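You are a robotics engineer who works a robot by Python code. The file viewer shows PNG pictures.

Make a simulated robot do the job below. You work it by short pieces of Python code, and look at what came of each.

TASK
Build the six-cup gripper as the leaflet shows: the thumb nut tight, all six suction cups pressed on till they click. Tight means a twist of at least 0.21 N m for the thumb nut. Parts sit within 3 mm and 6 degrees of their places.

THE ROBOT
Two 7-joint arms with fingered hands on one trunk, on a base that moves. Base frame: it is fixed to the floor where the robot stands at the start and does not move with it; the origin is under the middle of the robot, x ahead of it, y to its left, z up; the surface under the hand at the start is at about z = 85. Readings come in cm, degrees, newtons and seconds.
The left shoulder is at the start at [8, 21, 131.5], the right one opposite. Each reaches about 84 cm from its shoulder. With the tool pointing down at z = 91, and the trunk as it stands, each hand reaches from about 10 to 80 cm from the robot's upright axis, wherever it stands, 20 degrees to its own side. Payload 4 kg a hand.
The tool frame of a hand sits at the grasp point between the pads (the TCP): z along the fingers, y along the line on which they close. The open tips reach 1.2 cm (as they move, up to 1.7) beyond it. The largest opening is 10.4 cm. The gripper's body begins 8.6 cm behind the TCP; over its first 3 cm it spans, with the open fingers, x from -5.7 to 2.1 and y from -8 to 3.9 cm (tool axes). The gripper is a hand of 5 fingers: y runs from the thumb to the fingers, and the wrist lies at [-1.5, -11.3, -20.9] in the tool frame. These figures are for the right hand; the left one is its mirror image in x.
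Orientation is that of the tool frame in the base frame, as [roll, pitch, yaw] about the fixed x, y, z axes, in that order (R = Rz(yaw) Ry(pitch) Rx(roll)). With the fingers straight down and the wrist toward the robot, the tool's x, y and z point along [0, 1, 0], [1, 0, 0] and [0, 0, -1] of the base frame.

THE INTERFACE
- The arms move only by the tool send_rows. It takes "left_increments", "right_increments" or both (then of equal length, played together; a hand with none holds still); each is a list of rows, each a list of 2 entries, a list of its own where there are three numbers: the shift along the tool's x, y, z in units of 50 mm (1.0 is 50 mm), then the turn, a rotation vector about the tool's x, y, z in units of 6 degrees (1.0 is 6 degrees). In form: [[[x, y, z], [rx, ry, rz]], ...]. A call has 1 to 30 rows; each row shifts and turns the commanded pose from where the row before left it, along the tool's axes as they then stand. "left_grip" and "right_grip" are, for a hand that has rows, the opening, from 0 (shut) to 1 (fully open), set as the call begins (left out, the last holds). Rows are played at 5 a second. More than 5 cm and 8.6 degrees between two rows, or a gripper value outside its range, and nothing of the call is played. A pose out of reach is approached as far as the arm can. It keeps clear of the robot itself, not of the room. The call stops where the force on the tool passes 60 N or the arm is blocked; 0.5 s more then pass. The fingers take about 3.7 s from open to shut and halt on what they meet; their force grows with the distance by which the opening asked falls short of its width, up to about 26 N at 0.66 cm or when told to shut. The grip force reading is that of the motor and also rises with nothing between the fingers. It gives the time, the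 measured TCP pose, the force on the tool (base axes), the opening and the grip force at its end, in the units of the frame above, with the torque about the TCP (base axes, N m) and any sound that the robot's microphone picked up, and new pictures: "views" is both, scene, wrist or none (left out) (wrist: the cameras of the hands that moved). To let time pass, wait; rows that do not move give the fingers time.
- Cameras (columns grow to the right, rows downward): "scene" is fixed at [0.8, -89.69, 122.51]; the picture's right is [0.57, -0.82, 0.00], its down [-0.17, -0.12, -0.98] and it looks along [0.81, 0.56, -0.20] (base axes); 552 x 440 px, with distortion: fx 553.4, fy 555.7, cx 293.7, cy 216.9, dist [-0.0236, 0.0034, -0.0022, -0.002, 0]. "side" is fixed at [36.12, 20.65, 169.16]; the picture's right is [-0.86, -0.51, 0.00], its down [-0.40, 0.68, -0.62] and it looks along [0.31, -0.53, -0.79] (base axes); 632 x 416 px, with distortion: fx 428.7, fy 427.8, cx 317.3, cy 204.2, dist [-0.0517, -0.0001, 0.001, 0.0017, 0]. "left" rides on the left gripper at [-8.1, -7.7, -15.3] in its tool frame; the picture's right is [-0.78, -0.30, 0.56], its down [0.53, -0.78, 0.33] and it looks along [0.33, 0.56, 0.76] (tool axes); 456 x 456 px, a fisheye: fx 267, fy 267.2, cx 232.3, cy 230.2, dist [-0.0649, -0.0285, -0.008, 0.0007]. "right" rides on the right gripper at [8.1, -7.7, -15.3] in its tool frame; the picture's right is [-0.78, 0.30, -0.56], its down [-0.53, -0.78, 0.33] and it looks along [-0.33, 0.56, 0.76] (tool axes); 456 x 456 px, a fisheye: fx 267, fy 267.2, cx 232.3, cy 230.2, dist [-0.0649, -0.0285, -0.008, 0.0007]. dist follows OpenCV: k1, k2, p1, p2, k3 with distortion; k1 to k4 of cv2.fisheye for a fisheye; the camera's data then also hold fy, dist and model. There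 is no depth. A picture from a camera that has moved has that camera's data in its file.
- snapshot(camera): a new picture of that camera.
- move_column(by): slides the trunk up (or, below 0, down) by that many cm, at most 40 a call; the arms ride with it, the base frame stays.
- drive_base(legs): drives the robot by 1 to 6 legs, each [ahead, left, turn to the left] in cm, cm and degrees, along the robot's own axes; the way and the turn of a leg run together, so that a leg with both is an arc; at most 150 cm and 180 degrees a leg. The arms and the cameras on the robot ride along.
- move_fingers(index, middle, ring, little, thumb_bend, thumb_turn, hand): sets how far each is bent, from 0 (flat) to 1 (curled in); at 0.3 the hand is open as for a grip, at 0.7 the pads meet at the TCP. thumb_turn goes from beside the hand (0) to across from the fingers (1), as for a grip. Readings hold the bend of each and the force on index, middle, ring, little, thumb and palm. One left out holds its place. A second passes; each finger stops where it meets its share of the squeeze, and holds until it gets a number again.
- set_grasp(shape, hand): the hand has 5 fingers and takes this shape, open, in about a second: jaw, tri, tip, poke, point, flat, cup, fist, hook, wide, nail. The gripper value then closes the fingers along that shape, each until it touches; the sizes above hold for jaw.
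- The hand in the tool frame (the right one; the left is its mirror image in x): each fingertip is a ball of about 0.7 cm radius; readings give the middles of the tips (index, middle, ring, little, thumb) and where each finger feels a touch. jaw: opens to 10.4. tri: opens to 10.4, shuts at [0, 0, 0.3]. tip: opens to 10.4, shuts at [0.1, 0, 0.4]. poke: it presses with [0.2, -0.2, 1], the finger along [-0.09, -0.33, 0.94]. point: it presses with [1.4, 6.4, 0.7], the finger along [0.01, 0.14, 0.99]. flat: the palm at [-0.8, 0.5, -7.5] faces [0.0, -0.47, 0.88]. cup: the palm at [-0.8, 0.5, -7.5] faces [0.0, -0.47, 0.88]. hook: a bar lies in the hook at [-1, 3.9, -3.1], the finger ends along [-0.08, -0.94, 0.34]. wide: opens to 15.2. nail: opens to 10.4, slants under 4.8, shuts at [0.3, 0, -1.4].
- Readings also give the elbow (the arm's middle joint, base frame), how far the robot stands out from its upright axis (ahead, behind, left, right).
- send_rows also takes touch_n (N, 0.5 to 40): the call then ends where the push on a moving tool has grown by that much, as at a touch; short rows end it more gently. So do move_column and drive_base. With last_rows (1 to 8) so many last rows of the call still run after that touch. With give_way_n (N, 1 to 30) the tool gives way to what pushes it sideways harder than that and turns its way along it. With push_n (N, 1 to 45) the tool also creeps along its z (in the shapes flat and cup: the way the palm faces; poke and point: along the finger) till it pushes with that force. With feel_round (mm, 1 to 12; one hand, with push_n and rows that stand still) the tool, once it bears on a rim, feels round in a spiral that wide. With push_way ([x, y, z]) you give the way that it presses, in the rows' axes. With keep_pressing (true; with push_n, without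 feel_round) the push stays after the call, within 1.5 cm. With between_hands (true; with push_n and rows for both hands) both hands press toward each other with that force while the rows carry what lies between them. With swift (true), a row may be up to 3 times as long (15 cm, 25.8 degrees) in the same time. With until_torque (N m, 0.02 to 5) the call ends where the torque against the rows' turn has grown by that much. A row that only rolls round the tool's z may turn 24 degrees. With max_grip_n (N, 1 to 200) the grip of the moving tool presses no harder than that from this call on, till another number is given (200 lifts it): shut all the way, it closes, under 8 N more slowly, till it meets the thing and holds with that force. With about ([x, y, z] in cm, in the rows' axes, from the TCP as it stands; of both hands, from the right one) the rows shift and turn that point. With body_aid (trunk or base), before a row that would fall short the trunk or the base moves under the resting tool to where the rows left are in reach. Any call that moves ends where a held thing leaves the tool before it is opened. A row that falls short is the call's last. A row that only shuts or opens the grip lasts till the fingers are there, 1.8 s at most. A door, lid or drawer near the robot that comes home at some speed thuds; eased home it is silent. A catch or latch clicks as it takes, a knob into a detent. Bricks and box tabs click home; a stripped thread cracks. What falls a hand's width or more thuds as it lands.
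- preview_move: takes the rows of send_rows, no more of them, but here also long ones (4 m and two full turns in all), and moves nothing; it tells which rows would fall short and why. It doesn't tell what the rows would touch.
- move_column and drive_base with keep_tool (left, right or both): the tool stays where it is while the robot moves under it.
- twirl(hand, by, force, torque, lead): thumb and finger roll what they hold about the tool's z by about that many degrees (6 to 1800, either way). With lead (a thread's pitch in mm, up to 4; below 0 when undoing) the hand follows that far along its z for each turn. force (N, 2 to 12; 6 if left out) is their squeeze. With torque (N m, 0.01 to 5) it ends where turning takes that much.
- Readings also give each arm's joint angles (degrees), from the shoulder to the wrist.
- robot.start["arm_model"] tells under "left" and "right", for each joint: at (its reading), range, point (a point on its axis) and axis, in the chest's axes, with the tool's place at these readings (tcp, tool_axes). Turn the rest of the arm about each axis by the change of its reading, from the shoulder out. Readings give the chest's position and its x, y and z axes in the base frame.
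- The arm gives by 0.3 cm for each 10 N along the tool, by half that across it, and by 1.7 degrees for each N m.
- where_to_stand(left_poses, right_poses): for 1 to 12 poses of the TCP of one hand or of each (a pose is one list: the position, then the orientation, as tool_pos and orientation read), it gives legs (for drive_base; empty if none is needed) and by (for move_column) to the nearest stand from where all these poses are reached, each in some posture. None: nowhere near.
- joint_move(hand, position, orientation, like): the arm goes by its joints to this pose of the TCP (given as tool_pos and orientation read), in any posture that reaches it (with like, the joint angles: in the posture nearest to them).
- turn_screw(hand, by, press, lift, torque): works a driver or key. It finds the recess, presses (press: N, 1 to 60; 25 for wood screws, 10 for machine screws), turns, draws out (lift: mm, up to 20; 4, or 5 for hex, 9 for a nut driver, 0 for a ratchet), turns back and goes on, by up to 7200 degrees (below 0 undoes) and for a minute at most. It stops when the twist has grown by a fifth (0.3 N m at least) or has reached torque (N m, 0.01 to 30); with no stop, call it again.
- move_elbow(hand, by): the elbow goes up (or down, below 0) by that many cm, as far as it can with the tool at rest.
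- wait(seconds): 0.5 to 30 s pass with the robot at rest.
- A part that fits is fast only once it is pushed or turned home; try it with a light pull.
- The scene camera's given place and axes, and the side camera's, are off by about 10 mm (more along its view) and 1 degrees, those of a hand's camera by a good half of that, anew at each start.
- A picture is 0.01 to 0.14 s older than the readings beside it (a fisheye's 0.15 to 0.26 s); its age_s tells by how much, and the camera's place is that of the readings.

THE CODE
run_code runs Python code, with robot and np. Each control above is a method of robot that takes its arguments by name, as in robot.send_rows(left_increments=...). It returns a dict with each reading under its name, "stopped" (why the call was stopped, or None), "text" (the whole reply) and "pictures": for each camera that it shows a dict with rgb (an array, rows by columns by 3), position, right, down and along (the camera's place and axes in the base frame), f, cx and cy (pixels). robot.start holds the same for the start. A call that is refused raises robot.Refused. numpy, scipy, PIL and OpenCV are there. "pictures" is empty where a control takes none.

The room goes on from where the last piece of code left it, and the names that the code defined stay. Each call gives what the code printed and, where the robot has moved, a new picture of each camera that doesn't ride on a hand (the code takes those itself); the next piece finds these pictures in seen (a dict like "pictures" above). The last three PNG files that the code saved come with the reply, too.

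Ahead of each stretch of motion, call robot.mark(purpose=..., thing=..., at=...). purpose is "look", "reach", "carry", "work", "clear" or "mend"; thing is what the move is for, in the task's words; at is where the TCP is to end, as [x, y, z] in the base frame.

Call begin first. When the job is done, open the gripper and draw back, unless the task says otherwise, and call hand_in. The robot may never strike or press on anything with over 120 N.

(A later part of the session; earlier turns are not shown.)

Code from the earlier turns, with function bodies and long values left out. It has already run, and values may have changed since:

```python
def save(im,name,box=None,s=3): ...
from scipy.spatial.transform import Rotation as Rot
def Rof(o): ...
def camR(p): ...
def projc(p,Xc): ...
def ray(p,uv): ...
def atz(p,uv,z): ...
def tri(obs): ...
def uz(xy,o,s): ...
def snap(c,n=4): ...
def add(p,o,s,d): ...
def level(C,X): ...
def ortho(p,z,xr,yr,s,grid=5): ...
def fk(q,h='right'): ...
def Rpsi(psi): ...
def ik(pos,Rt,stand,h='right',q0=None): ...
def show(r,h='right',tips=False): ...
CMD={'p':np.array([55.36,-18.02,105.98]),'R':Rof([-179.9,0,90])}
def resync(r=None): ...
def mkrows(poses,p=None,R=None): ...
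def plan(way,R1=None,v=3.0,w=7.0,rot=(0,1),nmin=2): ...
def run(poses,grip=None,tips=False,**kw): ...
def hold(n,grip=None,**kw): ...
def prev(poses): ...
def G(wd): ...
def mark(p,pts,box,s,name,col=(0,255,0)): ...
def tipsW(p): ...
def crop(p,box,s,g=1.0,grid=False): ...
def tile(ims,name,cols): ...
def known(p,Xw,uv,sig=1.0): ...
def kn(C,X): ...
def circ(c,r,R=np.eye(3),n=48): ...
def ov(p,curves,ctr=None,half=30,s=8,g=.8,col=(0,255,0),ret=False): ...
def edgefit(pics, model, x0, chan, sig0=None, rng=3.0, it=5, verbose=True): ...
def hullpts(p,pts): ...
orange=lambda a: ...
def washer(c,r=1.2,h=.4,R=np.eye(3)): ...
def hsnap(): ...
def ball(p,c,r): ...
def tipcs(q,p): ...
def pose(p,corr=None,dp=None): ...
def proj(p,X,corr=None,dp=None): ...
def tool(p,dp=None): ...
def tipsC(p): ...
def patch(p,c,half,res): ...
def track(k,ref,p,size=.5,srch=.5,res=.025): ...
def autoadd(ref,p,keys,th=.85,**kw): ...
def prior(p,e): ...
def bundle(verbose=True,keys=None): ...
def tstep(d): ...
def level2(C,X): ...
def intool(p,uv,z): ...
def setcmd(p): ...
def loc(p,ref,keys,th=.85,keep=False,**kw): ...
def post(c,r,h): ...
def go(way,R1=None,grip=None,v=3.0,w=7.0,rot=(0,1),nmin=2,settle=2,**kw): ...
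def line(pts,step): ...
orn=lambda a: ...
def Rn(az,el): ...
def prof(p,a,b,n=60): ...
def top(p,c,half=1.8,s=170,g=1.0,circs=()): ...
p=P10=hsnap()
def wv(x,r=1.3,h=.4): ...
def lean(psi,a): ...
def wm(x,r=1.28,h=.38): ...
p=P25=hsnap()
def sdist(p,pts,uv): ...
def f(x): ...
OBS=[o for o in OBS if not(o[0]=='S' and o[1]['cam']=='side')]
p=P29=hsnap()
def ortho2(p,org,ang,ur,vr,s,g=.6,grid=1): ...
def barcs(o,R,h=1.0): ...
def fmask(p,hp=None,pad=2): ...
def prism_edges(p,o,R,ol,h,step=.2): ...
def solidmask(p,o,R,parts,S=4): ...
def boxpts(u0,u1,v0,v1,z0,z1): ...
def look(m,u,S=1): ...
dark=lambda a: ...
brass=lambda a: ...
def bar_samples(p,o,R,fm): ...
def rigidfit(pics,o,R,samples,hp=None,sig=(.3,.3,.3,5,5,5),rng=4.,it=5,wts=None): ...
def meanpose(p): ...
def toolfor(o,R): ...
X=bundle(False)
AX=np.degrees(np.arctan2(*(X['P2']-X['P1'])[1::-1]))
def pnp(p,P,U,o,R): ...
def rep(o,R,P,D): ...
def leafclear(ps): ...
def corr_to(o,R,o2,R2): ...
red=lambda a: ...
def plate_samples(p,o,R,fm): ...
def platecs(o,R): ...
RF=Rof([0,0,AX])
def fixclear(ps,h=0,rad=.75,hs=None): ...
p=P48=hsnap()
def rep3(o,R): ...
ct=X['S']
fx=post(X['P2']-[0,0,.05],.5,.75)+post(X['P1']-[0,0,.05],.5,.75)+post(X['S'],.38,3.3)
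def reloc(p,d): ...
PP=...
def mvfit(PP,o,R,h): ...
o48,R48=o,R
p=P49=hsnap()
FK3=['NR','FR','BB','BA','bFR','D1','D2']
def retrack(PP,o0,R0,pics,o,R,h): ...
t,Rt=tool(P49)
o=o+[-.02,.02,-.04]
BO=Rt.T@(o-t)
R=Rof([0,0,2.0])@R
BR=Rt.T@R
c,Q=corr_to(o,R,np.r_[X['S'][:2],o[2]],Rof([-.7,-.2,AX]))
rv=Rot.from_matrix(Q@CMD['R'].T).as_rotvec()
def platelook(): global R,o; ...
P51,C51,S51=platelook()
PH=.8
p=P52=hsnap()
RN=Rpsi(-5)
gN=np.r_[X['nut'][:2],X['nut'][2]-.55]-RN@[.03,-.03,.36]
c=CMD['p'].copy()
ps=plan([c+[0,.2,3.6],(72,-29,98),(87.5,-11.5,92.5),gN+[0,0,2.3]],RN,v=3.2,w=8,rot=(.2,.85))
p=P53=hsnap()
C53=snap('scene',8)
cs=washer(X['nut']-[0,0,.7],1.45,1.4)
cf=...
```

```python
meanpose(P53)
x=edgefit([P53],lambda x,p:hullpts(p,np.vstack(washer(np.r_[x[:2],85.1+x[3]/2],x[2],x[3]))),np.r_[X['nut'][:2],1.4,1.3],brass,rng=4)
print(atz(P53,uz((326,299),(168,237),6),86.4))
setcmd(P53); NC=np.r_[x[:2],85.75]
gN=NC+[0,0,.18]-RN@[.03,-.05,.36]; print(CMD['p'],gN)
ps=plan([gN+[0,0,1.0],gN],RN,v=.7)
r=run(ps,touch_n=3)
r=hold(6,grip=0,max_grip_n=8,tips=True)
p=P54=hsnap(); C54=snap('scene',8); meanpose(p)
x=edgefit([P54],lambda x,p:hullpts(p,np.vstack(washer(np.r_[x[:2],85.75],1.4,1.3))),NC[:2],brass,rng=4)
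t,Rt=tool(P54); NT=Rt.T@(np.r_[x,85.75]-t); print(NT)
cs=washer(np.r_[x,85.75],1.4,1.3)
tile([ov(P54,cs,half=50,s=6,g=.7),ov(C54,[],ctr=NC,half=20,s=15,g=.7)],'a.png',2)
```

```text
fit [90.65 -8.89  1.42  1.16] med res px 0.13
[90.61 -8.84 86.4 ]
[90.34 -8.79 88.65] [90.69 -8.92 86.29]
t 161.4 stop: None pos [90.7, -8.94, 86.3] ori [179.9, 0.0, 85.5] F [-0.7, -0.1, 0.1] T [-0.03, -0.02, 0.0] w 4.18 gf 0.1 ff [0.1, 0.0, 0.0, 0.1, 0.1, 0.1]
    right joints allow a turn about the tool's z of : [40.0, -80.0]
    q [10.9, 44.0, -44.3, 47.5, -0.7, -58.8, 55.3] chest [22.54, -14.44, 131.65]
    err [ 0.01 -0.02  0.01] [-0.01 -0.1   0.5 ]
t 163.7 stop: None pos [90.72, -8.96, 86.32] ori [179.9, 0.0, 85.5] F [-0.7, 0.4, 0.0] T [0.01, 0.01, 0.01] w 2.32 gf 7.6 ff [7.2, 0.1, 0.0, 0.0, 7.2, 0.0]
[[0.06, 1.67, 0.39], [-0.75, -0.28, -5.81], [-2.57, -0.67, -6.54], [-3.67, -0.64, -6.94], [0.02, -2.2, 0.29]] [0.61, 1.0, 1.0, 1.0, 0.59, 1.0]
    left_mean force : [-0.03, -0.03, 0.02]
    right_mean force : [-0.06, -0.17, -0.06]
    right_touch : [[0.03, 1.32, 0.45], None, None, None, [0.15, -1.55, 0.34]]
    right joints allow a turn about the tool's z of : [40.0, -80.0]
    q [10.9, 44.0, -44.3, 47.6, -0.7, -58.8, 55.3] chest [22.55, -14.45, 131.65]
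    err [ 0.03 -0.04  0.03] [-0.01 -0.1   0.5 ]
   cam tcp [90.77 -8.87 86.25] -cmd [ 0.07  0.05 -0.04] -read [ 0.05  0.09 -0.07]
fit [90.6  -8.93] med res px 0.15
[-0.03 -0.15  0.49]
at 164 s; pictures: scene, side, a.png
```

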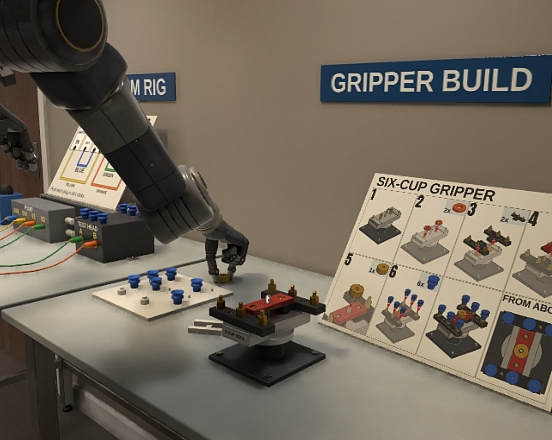

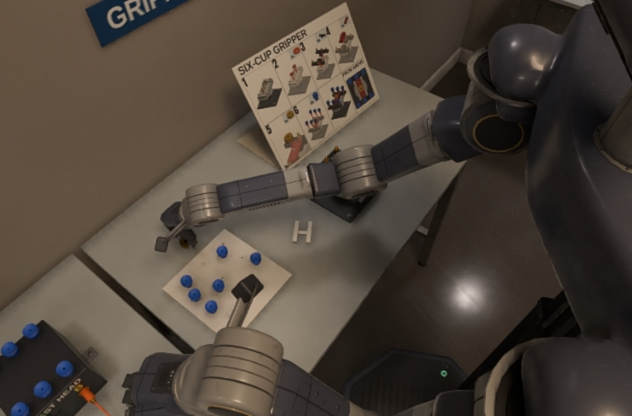

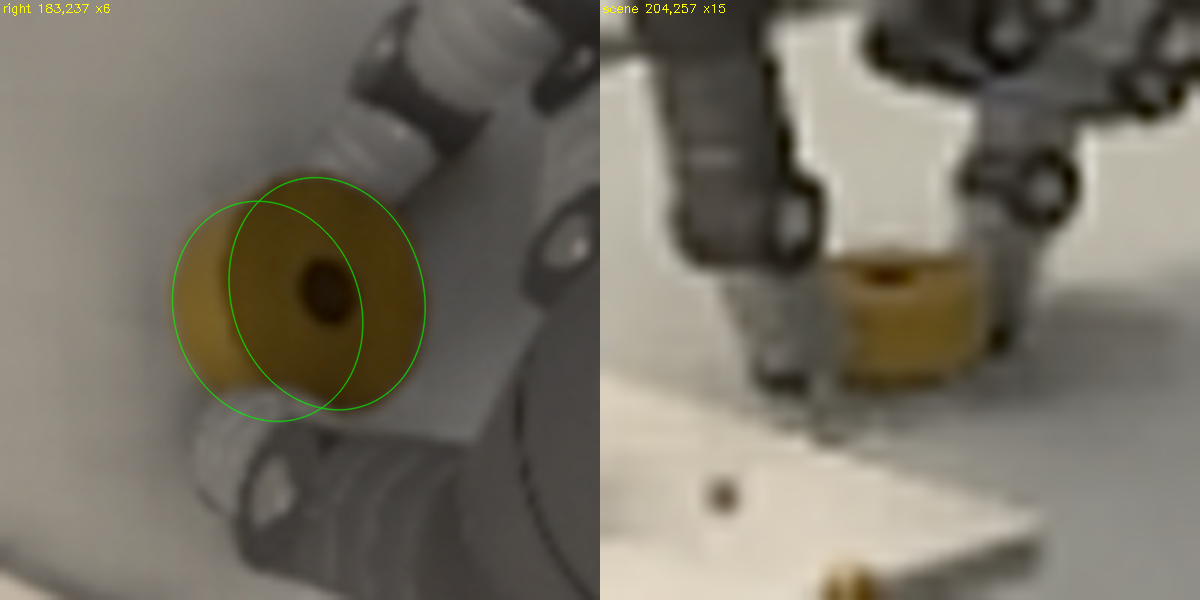

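```python
NT=np.array([.02,-.13,.5]); RN=Rpsi(-50); tg=np.r_[X['S'][:2],96.55]-RN@NT
robot.mark(purpose='carry',thing='thumb nut',at=[65.5,-40.8,96.3])
c=CMD['p'].copy()
ps=plan([c+[-.2,-.2,3],(80,-21,96),(67.5,-37,99.3),tg+[.1,.2,1.0],tg],RN,v=3.2,rot=(.2,.85)); print(len(ps),leafclear(ps).min()); prev(ps+[(tg-[0,0,1.6],RN),(tg-[0,0,1.6],Rpsi(-100))])
r=run(ps+[ps[-1]]*3,tips=True)
p=P55=hsnap(); C55=snap('scene',8); S55=snap('side',8)
loc(P55,P10,['FL','NL','bNL','bFL'],th=.8)
t,Rt=tool(P55); nc=t+Rt@NT; print(nc-X['S'])
cs=washer(nc,1.4,1.3)+[circ(nc+[0,0,.65],.38)]; fx=[circ(X['P1'],.4),circ(X['P2'],.4),circ(X['D1'],.25),circ(X['D2'],.25)]+post(X['S'],.38,1.0)
tile([ov(P55,cs+fx,ctr=X['S']+[0,2,-3],half=110,s=6,g=.6)],'a.png',1); tile([ov(C55,cs+fx,ctr=nc,half=16,s=20,g=.6),ov(S55,cs+fx,ctr=nc,half=16,s=20,g=.6)],'b.png',2)
```

```text
24 13.7
every row is in reach
right fingertips at the last pose, as now bent (base frame): [[65.3, -42.5, 95.1], [64.8, -40.4, 101.3], [63.2, -39.8, 102.0], [62.0, -39.6, 102.5], [65.9, -38.7, 95.2]]
t 169.6 stop: None pos [65.62, -40.88, 97.03] ori [-179.8, 0.3, 40.1] F [-0.1, 0.1, -0.8] T [0.0, 0.03, -0.02] w 2.34 gf 8.2 ff [7.9, 0.0, 0.1, 0.0, 7.8, 0.0]
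[[0.03, 1.68, 0.39], [-0.75, -0.19, -5.97], [-2.48, -0.39, -6.56], [-3.69, -0.51, -7.08], [0.18, -2.18, 0.28]] [0.62, 1.0, 1.0, 1.0, 0.59, 1.0]
    left_mean force : [0.02, -0.11, 0.36]
    right_mean force : [0.25, 0.03, -0.65]
    right_touch : [[-0.06, 1.07, 0.39], None, None, None, [0.26, -1.63, 0.26]]
    right joints allow a turn about the tool's z of : [30.0, -270.0]
    q [54.1, -7.5, -27.5, 124.8, -27.4, -88.9, 35.4] chest [22.49, -14.54, 131.63]
    err [ 0.12 -0.1  -0.02] [-0.04  0.36  0.1 ]
   cam tcp [ 65.56 -40.81  97.  ] -cmd [ 0.05 -0.03 -0.05] -read [-0.06  0.07 -0.03]
   loc {'FL': 0.1, 'NL': 0.4, 'bNL': 0.3} tcp [ 65.55 -40.81  97.03] -cmd [ 0.05 -0.03 -0.02] -read [-0.07  0.07 -0.  ] rot [ 0.   -0.01 -0.04]
[ 0.05 -0.03  1.12]
at 170 s; pictures: scene, side, a.png, b.png
```

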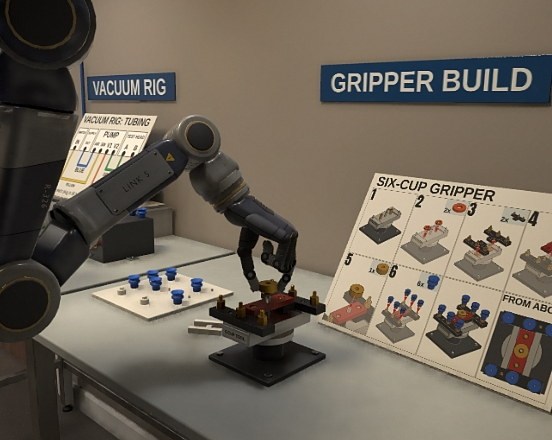

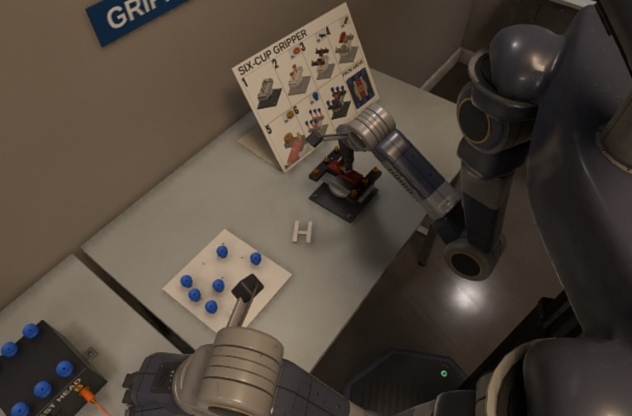

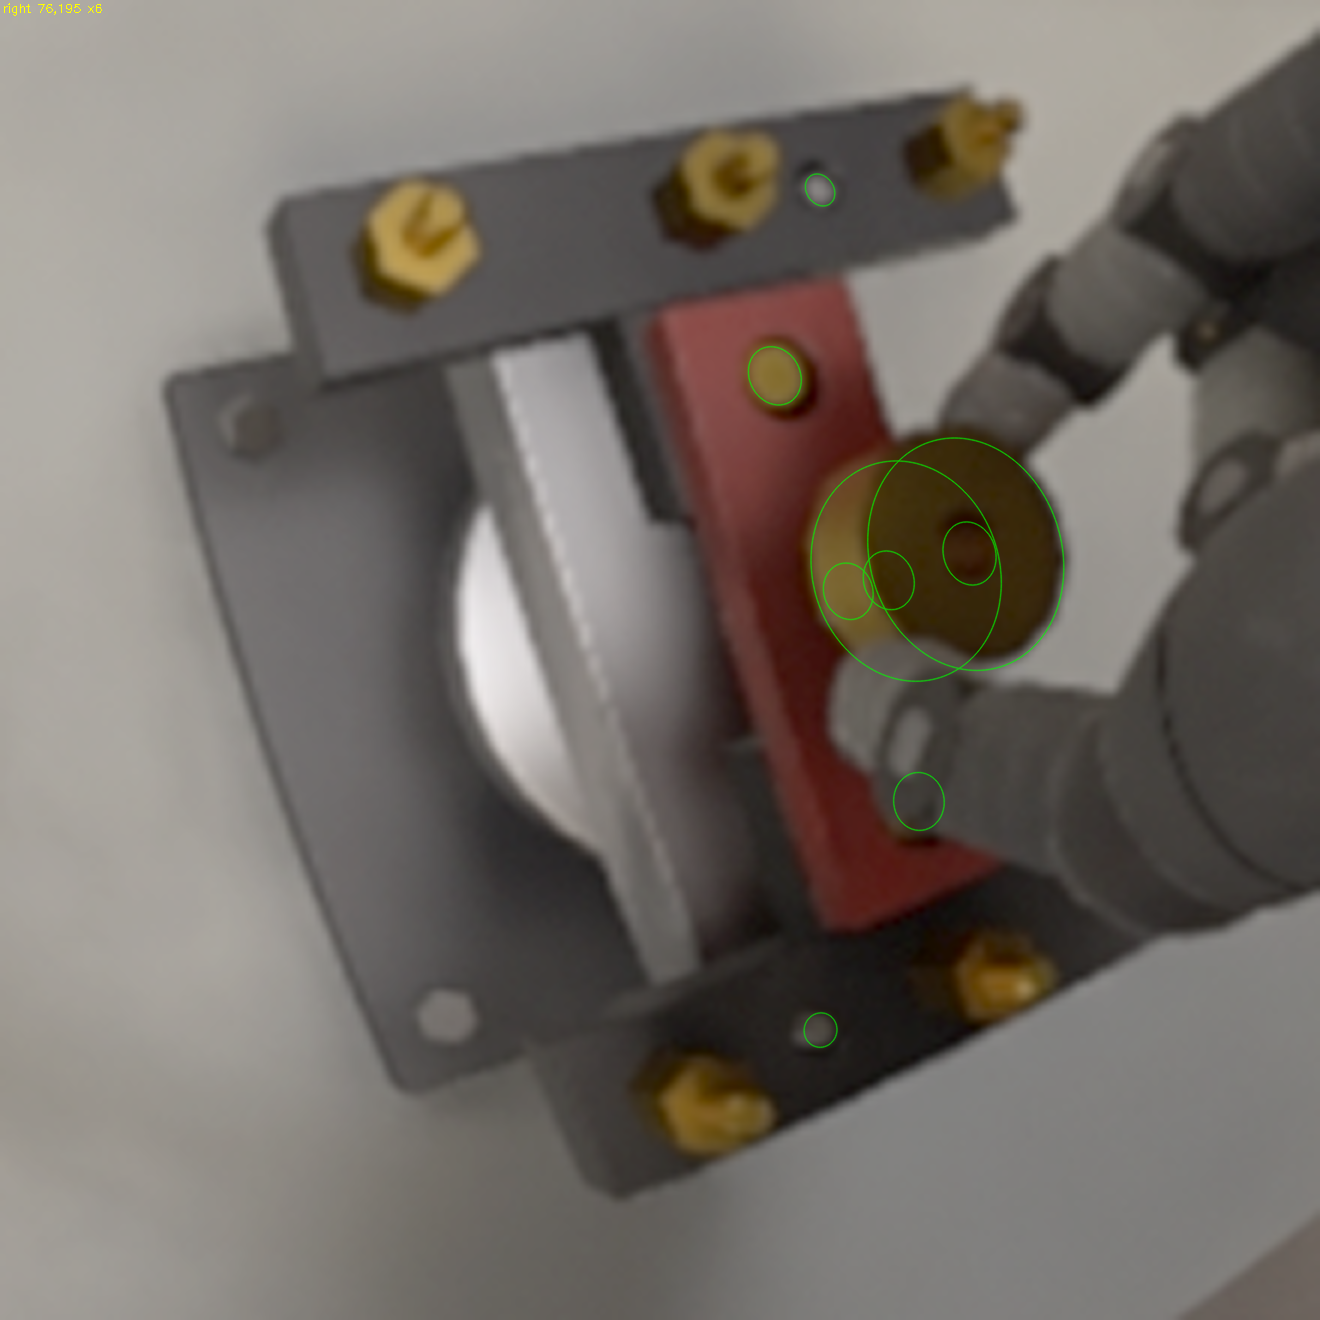

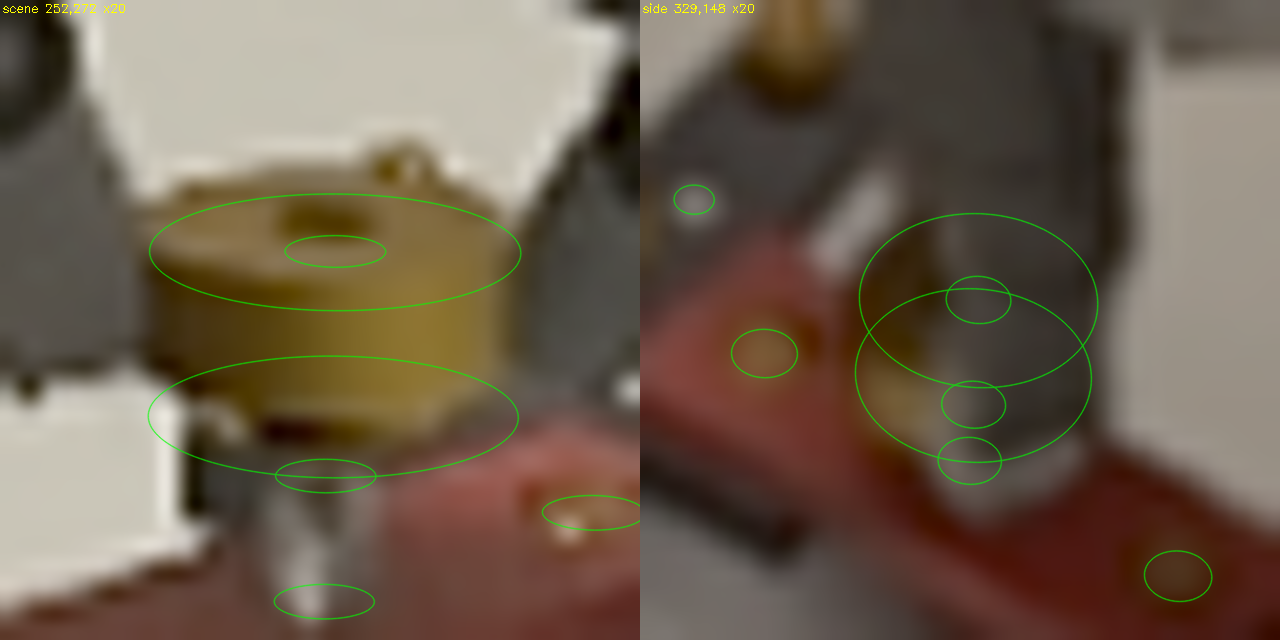

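```python
import inspect
print(tri([(P55,uz((966,543),(76,195),6)),(C55,uz((324,220),(252,272),20))]))
print(X['S'], tool(P55)[0], CMD)
```

```text
[ 65.61 -40.54  97.37]
[ 65.44 -40.67  95.41] [ 65.55 -40.81  97.03] {'p': array([ 65.5 , -40.78,  97.05]), 'R': array([[ 0.77,  0.64,  0.  ],
       [ 0.64, -0.77, -0.  ],
       [ 0.  ,  0.  , -1.  ]])}
at 170 s; pictures: none, as the robot has not moved
```

```python
C56=snap('scene',12); S56=snap('side',12)
N=np.array([65.61,-40.54,97.37])
for p,uv in [(P55,uz((966,543),(76,195),6)),(C55,uz((324,220),(252,272),20))]:
    print(proj(p,N),uv, atz(p,uv,97.37), atz(p,uv,97.3))
cs=washer(N-[0,0,.65],1.4,1.3,np.eye(3))+[circ(N,.38)]+post(X['S'],.38,1.0)
tile([ov(P55,cs,N-[0,0,1],50,6),ov(C56,cs,N-[0,0,1],25,12),ov(S56,cs,N-[0,0,1],25,12),ov(C56,[N[None]],N-[0,0,1],25,12)],'a.png',2)
```

```text
[[236.31 285.49]] [236.58 285.08] [ 65.63 -40.58  97.37] [ 65.62 -40.63  97.3 ]
[[267.96 282.44]] [267.73 282.52] [ 65.56 -40.54  97.37] [ 65.73 -40.41  97.3 ]
at 170 s; pictures: a.png
```

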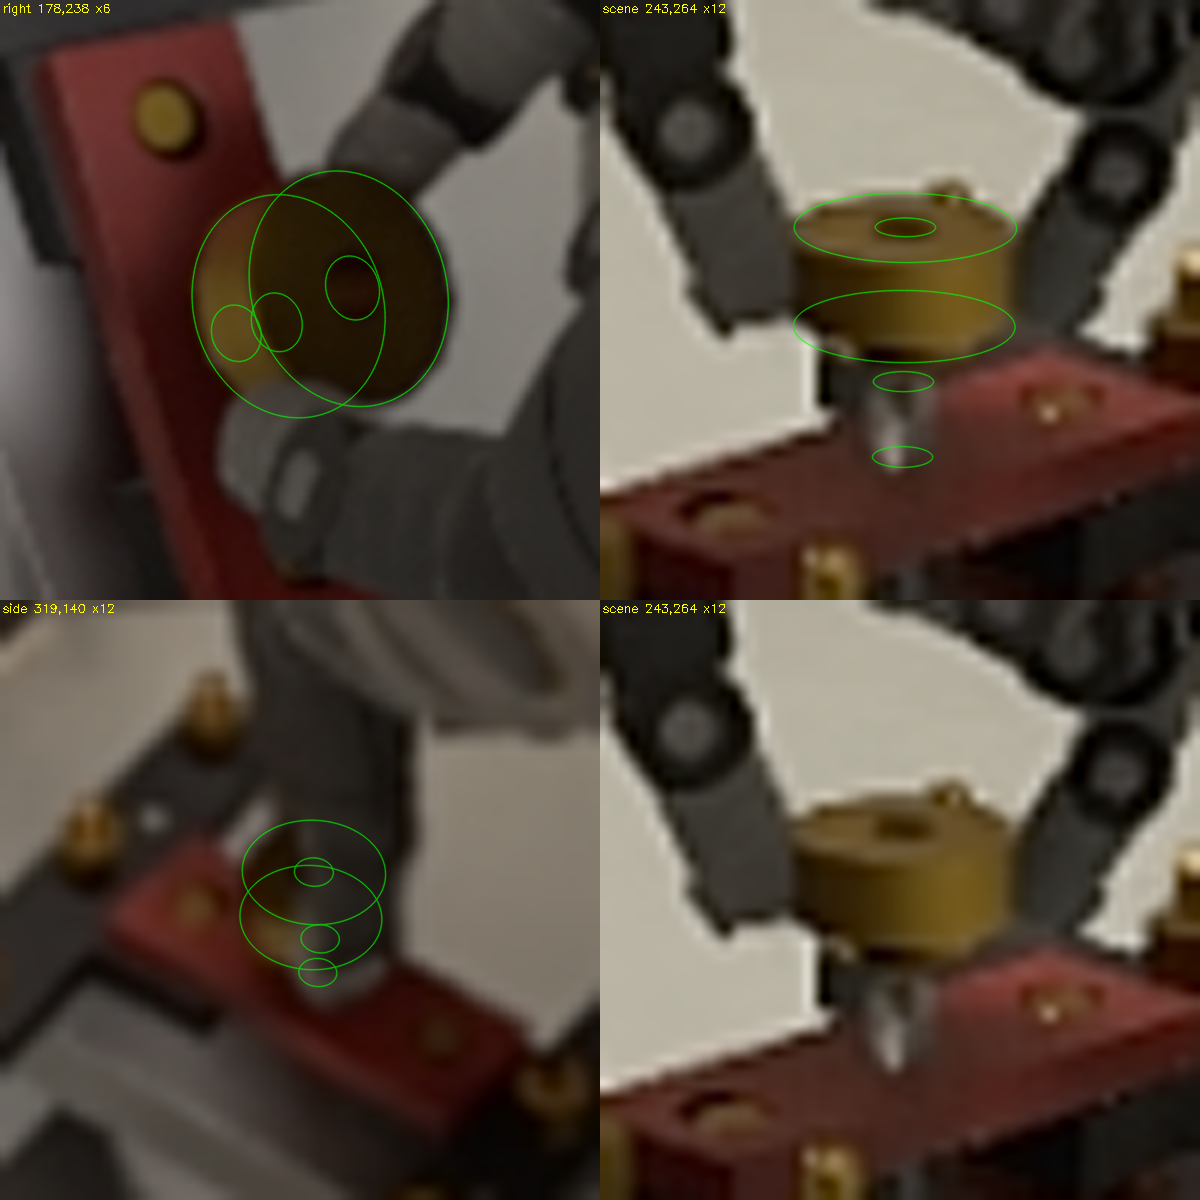

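```python
setcmd(P55)
d=np.array([-.17,-.11,-.45])
robot.mark(purpose='carry',thing='thumb nut',at=(CMD['p']+d+[0,0,-.3]).tolist())
r=go([CMD['p']+d],v=.3,settle=3,touch_n=3)
P57=hsnap(); C57=snap('scene',10)
print([ (o[0]) for o in OBS if o[1] is P55])
loc(P57,P55,[o[0] for o in OBS if o[1] is P55]) if any(o[1] is P55 for o in OBS) else loc(P57,P25,['FL','NL','bNL','bFL'])
NT=tool(P55)[1].T@(N-tool(P55)[0]); print(NT)
t,R=tool(P57); N2=t+R@NT; print(N2-X['S'])
cs=washer(N2-[0,0,.65],1.4,1.3,np.eye(3))+[circ(N2,.38)]+post(X['S'],.38,1.0)+[circ(X['P2'],.45)]
tile([ov(P57,cs,N-[0,0,1],50,6),ov(C57,cs,N-[0,0,1],25,12)],'a.png',2)
```

```text
t 170.7 stop: None pos [65.38, -40.81, 96.72] ori [-179.8, 0.3, 40.1] F [0.4, 0.2, -1.1] T [0.01, 0.0, 0.01] w 2.19 gf 8.2 ff [7.7, 0.0, 0.1, 0.0, 7.7, 0.1]
    left_mean force : [-0.4, 0.02, -0.08]
    right_mean force : [0.11, 0.38, -0.43]
    right_touch : [[-0.13, 1.19, 0.37], None, None, None, [0.16, -1.6, 0.27]]
    right joints allow a turn about the tool's z of : [30.0, -270.0]
    q [58.4, -8.7, -31.0, 124.4, -27.9, -87.2, 34.9] chest [22.49, -14.48, 131.72]
    err [-0.    0.11  0.14] [-0.04  0.36  0.1 ]
   cam tcp [ 65.54 -41.    96.45] -cmd [ 0.15 -0.08 -0.13] -read [ 0.16 -0.19 -0.27]
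[]
   loc {'FL': 0.3, 'NL': 0.1, 'bNL': 0.2} tcp [ 65.45 -40.82  96.5 ] -cmd [ 0.06  0.1  -0.08] -read [ 0.07 -0.01 -0.22] rot [0.01 0.01 0.09]
[ 0.22 -0.17 -0.34]
[0.07 0.12 1.43]
at 171 s; pictures: scene, side, a.png
```

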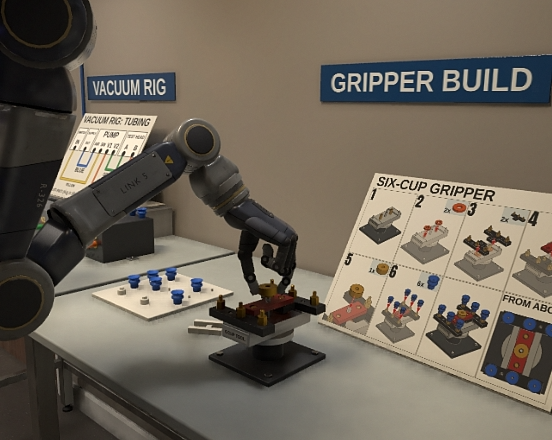

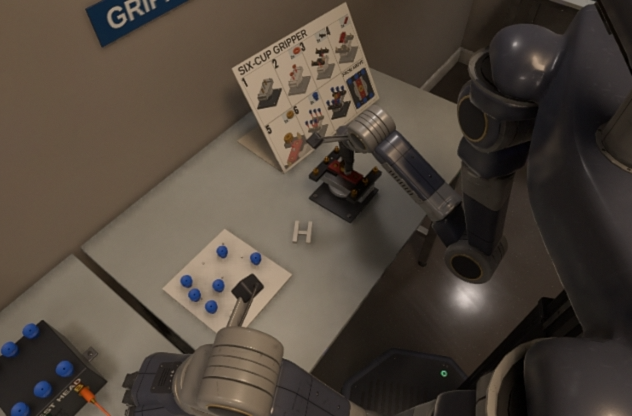

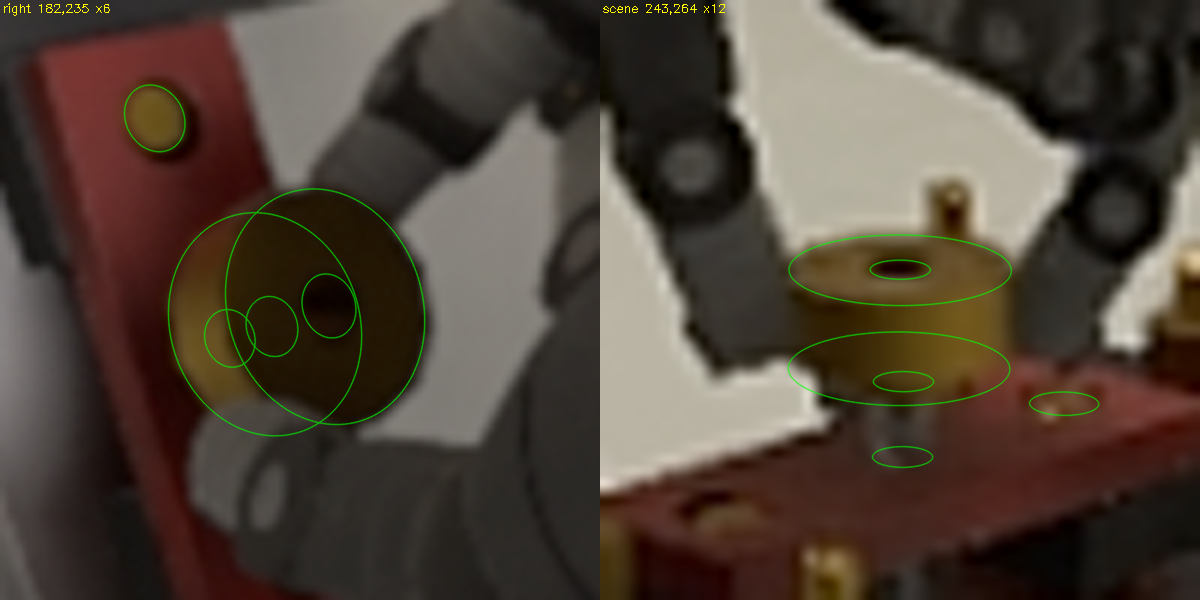

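```python
setcmd(P57)
p0=CMD['p']+[-.04,-.09,0]
ps=[(p0+[0,0,-.07*i],CMD['R']) for i in range(0,10)]
r=run(ps,touch_n=2.5)
P58=hsnap(); C58=snap('scene',10)
loc(P58,P25,['FL','NL','bNL','bFL'])
t,R=tool(P58); N2=t+R@NT; print(N2-X['S'])
cs=washer(N2-[0,0,.65],1.4,1.3,np.eye(3))+[circ(N2,.38)]+post(X['S'],.38,1.0)+[circ(X['P2'],.45)]
tile([ov(P58,cs,N-[0,0,1],50,6),ov(C58,cs,N-[0,0,1],25,12),ov(P58,[N[None]],N-[0,0,1],50,6,.6),ov(C58,[N[None]],N-[0,0,1],25,12)],'a.png',2)
```

```text
t 173.0 stop: stopped in row 9 (right hand): the force on the tool changed by as much as was asked; the commanded pose now lies on the row's line, as far along as the tool got pos [65.41, -40.89, 96.28] ori [-179.8, 0.3, 40.1] F [1.4, 1.3, -1.3] T [0.02, -0.03, -0.02] w 2.08 gf 7.6 ff [7.2, 0.1, 0.0, 0.1, 7.7, 0.0]
    right_touch : [[-0.07, 1.28, 0.35], None, None, None, [0.05, -1.56, 0.23]]
    right joints allow a turn about the tool's z of : [40.0, -110.0]
    stopped in row 9 (right hand) : the force on the tool changed by as much as was asked; the commanded pose now lies on the row's line, as far along as the tool got
    q [58.5, -9.4, -30.5, 124.0, -27.8, -86.0, 34.7] chest [22.51, -14.45, 131.72]
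    err [0.   0.02 0.41] [-0.04  0.36  0.1 ]
   cam tcp [ 65.37 -40.89  96.11] -cmd [-0.04  0.   -0.17] -read [-0.04  0.   -0.17]
   loc {'FL': 0.2, 'NL': 0.1, 'bNL': 0.2} tcp [ 65.39 -40.91  96.11] -cmd [-0.02 -0.02 -0.17] -read [-0.02 -0.02 -0.17] rot [-0.01  0.01  0.05]
[0.01 0.04 1.05]
at 173 s; pictures: scene, side, a.png
```

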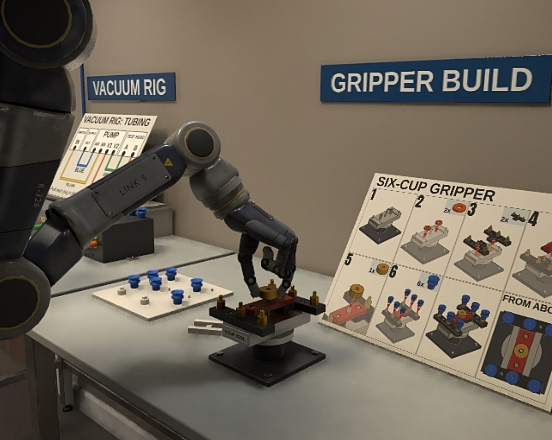

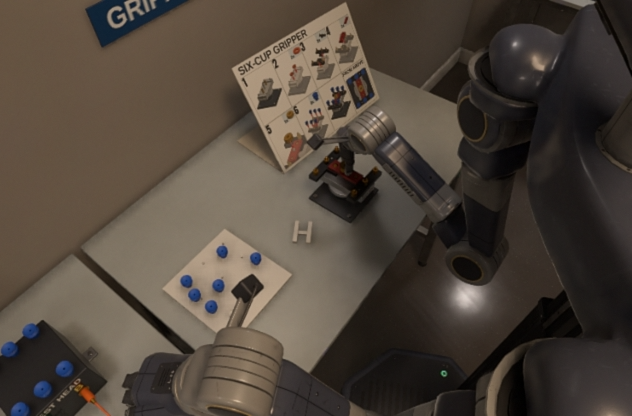

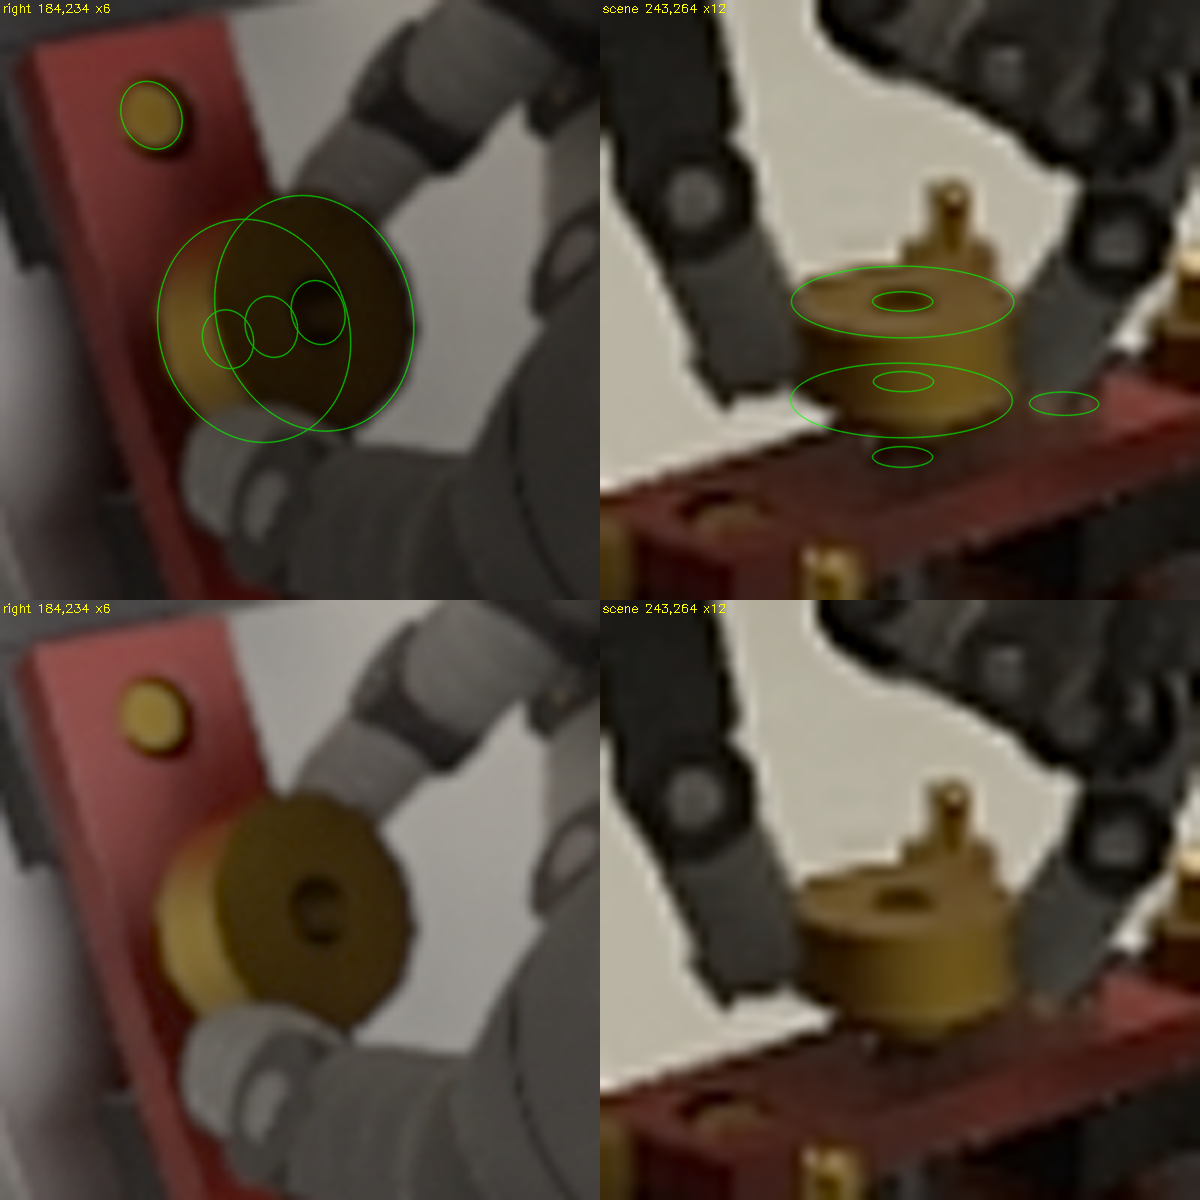

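```python
r=robot.wait(seconds=.6); show(r,tips=True)
```

```text
t 173.6 stop: None pos [65.41, -40.89, 96.28] ori [-179.8, 0.3, 40.1] F [0.1, 1.6, -0.9] T [0.0, -0.01, 0.0] w 2.08 gf 7.6 ff [7.2, 0.0, 0.1, 0.0, 7.8, 0.0]
[[0.03, 1.68, 0.39], [-0.75, -0.19, -5.97], [-2.48, -0.39, -6.56], [-3.69, -0.51, -7.08], [0.08, -2.09, 0.28]] [0.61, 1.0, 1.0, 1.0, 0.6, 1.0]
    left_mean force : [-0.01, 0.03, 0.19]
    right_mean force : [0.37, 1.55, -1.42]
    right_touch : [[-0.02, 1.3, 0.35], None, None, None, [0.16, -1.6, 0.32]]
    q [58.5, -9.4, -30.5, 124.0, -27.8, -86.0, 34.7] chest [22.5, -14.45, 131.72]
at 174 s; pictures: scene, side
```

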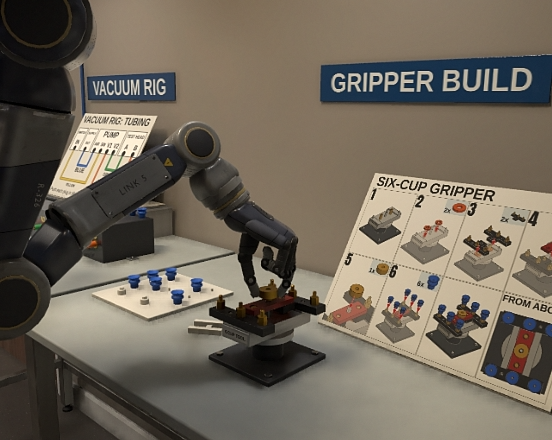

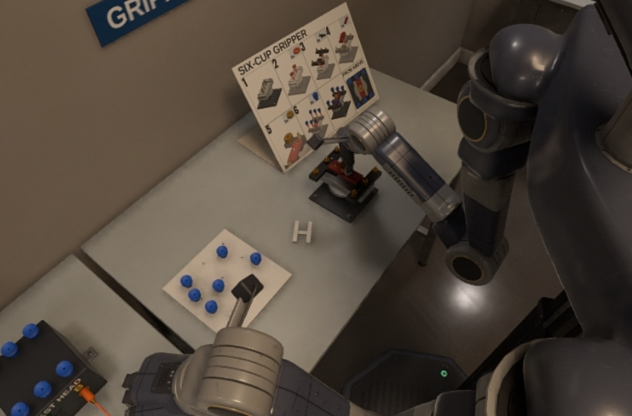

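```python
robot.mark(purpose='work',thing='thumb nut',at=[65.41,-40.89,95.9])
r=robot.twirl(hand='right',by=360,force=6,torque=.3,lead=1.25); show(r,tips=True); print([l for l in r['text'].split('\n') if l.split(':')[0] not in r]); resync(r)
P59=hsnap(); C59=snap('scene',10)
loc(P59,P25,['FL','NL','bNL','bFL'])
cs=washer(N2-[0,0,.65],1.4,1.3,np.eye(3))+[circ(N2,.38)]+post(X['S'],.38,1.0)+[circ(X['P2'],.45)]
tile([ov(P59,cs,N-[0,0,1],50,6),ov(C59,cs,N-[0,0,1],25,12),ov(P59,[N[None]],N-[0,0,1],50,6,.6),ov(C59,[N[None]],N-[0,0,1],25,12)],'a.png',2)
```

```text
t 192.1 stop: None pos [65.25, -41.04, 96.06] ori [-179.9, 0.3, 40.1] F [0.3, 0.0, -0.1] T [0.03, 0.01, 0.01] w 2.76 gf 0.1 ff [0.0, 0.0, 0.0, 0.0, 0.0, 0.0]
[[0.94, 2.13, 0.56], [-0.88, -0.26, -5.2], [-2.46, -0.59, -5.86], [-3.68, -0.68, -6.61], [-0.83, -2.35, 0.36]] [0.59, 0.96, 0.97, 0.98, 0.61, 1.0]
    fingers rolled : 358.0
    strokes : 9
    q [58.5, -9.7, -30.3, 123.9, -27.9, -85.6, 34.7] chest [22.48, -14.47, 131.72]
[]
   cam tcp [ 65.36 -41.05  96.  ] -cmd [ 0.11 -0.01 -0.06] -read [ 0.11 -0.01 -0.06]
   loc {'FL': 0.2, 'NL': 0.1, 'bNL': 0.3} tcp [ 65.33 -40.97  96.05] -cmd [ 0.08  0.07 -0.01] -read [ 0.08  0.07 -0.01] rot [ 0.02 -0.01  0.05]
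at 192 s; pictures: scene, side, a.png
```

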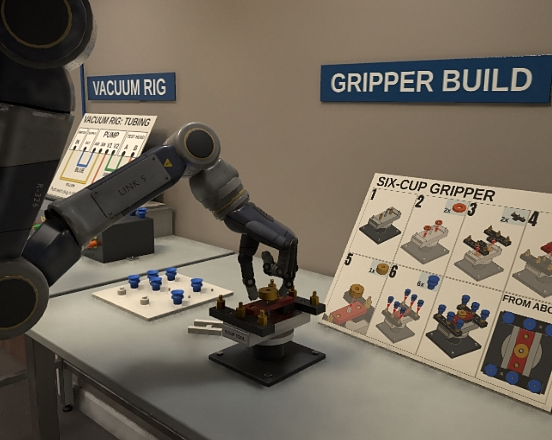

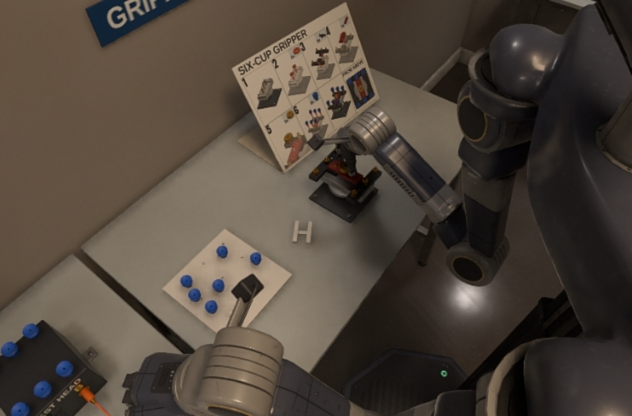

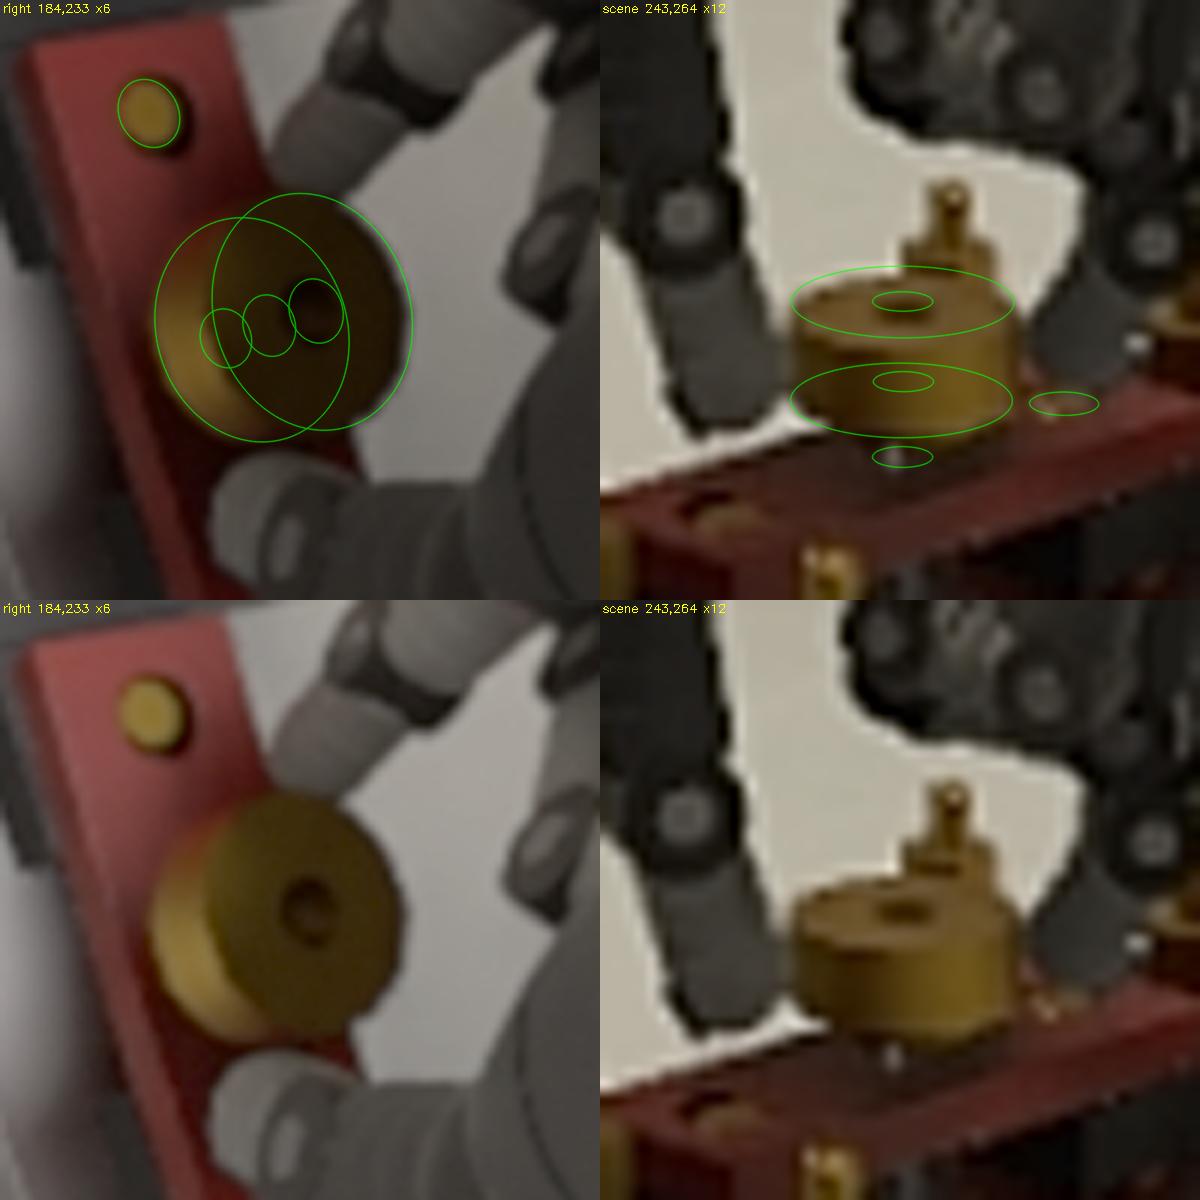

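```python
robot.mark(purpose='work',thing='thumb nut',at=[65.3,-41.0,95.8])
r=robot.twirl(hand='right',by=1800,force=6,torque=.3,lead=.6); show(r,tips=True); print([l for l in r['text'].split('\n') if l.split(':')[0] not in r]); resync(r)
P60=hsnap(); C60=snap('scene',10)
loc(P60,P25,['FL','NL','bNL','bFL'])
tile([ov(P60,cs,N-[0,0,1],50,6),ov(C60,cs,N-[0,0,1],25,12),ov(P60,[N[None]],N-[0,0,1],50,6,.6),ov(C60,[N[None]],N-[0,0,1],25,12)],'a.png',2)
```

```text
t 267.1 stop: it turns too hard, or the strokes slip, at about 0.23 N m pos [64.54, -41.89, 95.6] ori [-179.4, 1.9, 56.8] F [-0.3, 0.3, 0.2] T [0.01, -0.01, 0.01] w 3.85 gf 0.1 ff [0.0, 0.1, 0.0, 0.1, 0.0, 0.1]
[[-0.01, 2.61, 0.39], [-0.79, -0.37, -4.75], [-2.53, -0.72, -5.52], [-3.57, -0.81, -6.14], [0.03, -2.68, 0.32]] [0.55, 0.93, 0.95, 0.96, 0.55, 1.0]
    left_mean force : [0.1, -0.08, -0.07]
    right_mean force : [-0.43, 0.03, -0.31]
    fingers rolled : 899.0
    strokes : 21
    q [52.2, -12.5, -14.3, 125.7, -13.1, -78.3, 12.1] chest [22.47, -14.47, 131.72]
[]
   cam tcp [ 64.73 -41.85  95.43] -cmd [ 0.19  0.04 -0.17] -read [ 0.19  0.04 -0.17]
   loc {'FL': 0.1, 'NL': 0.4, 'bNL': 0.1} tcp [ 64.67 -41.9   95.44] -cmd [ 0.13 -0.01 -0.16] -read [ 0.13 -0.01 -0.16] rot [-0.02 -0.01 -0.  ]
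at 267 s; pictures: scene, side, a.png
```

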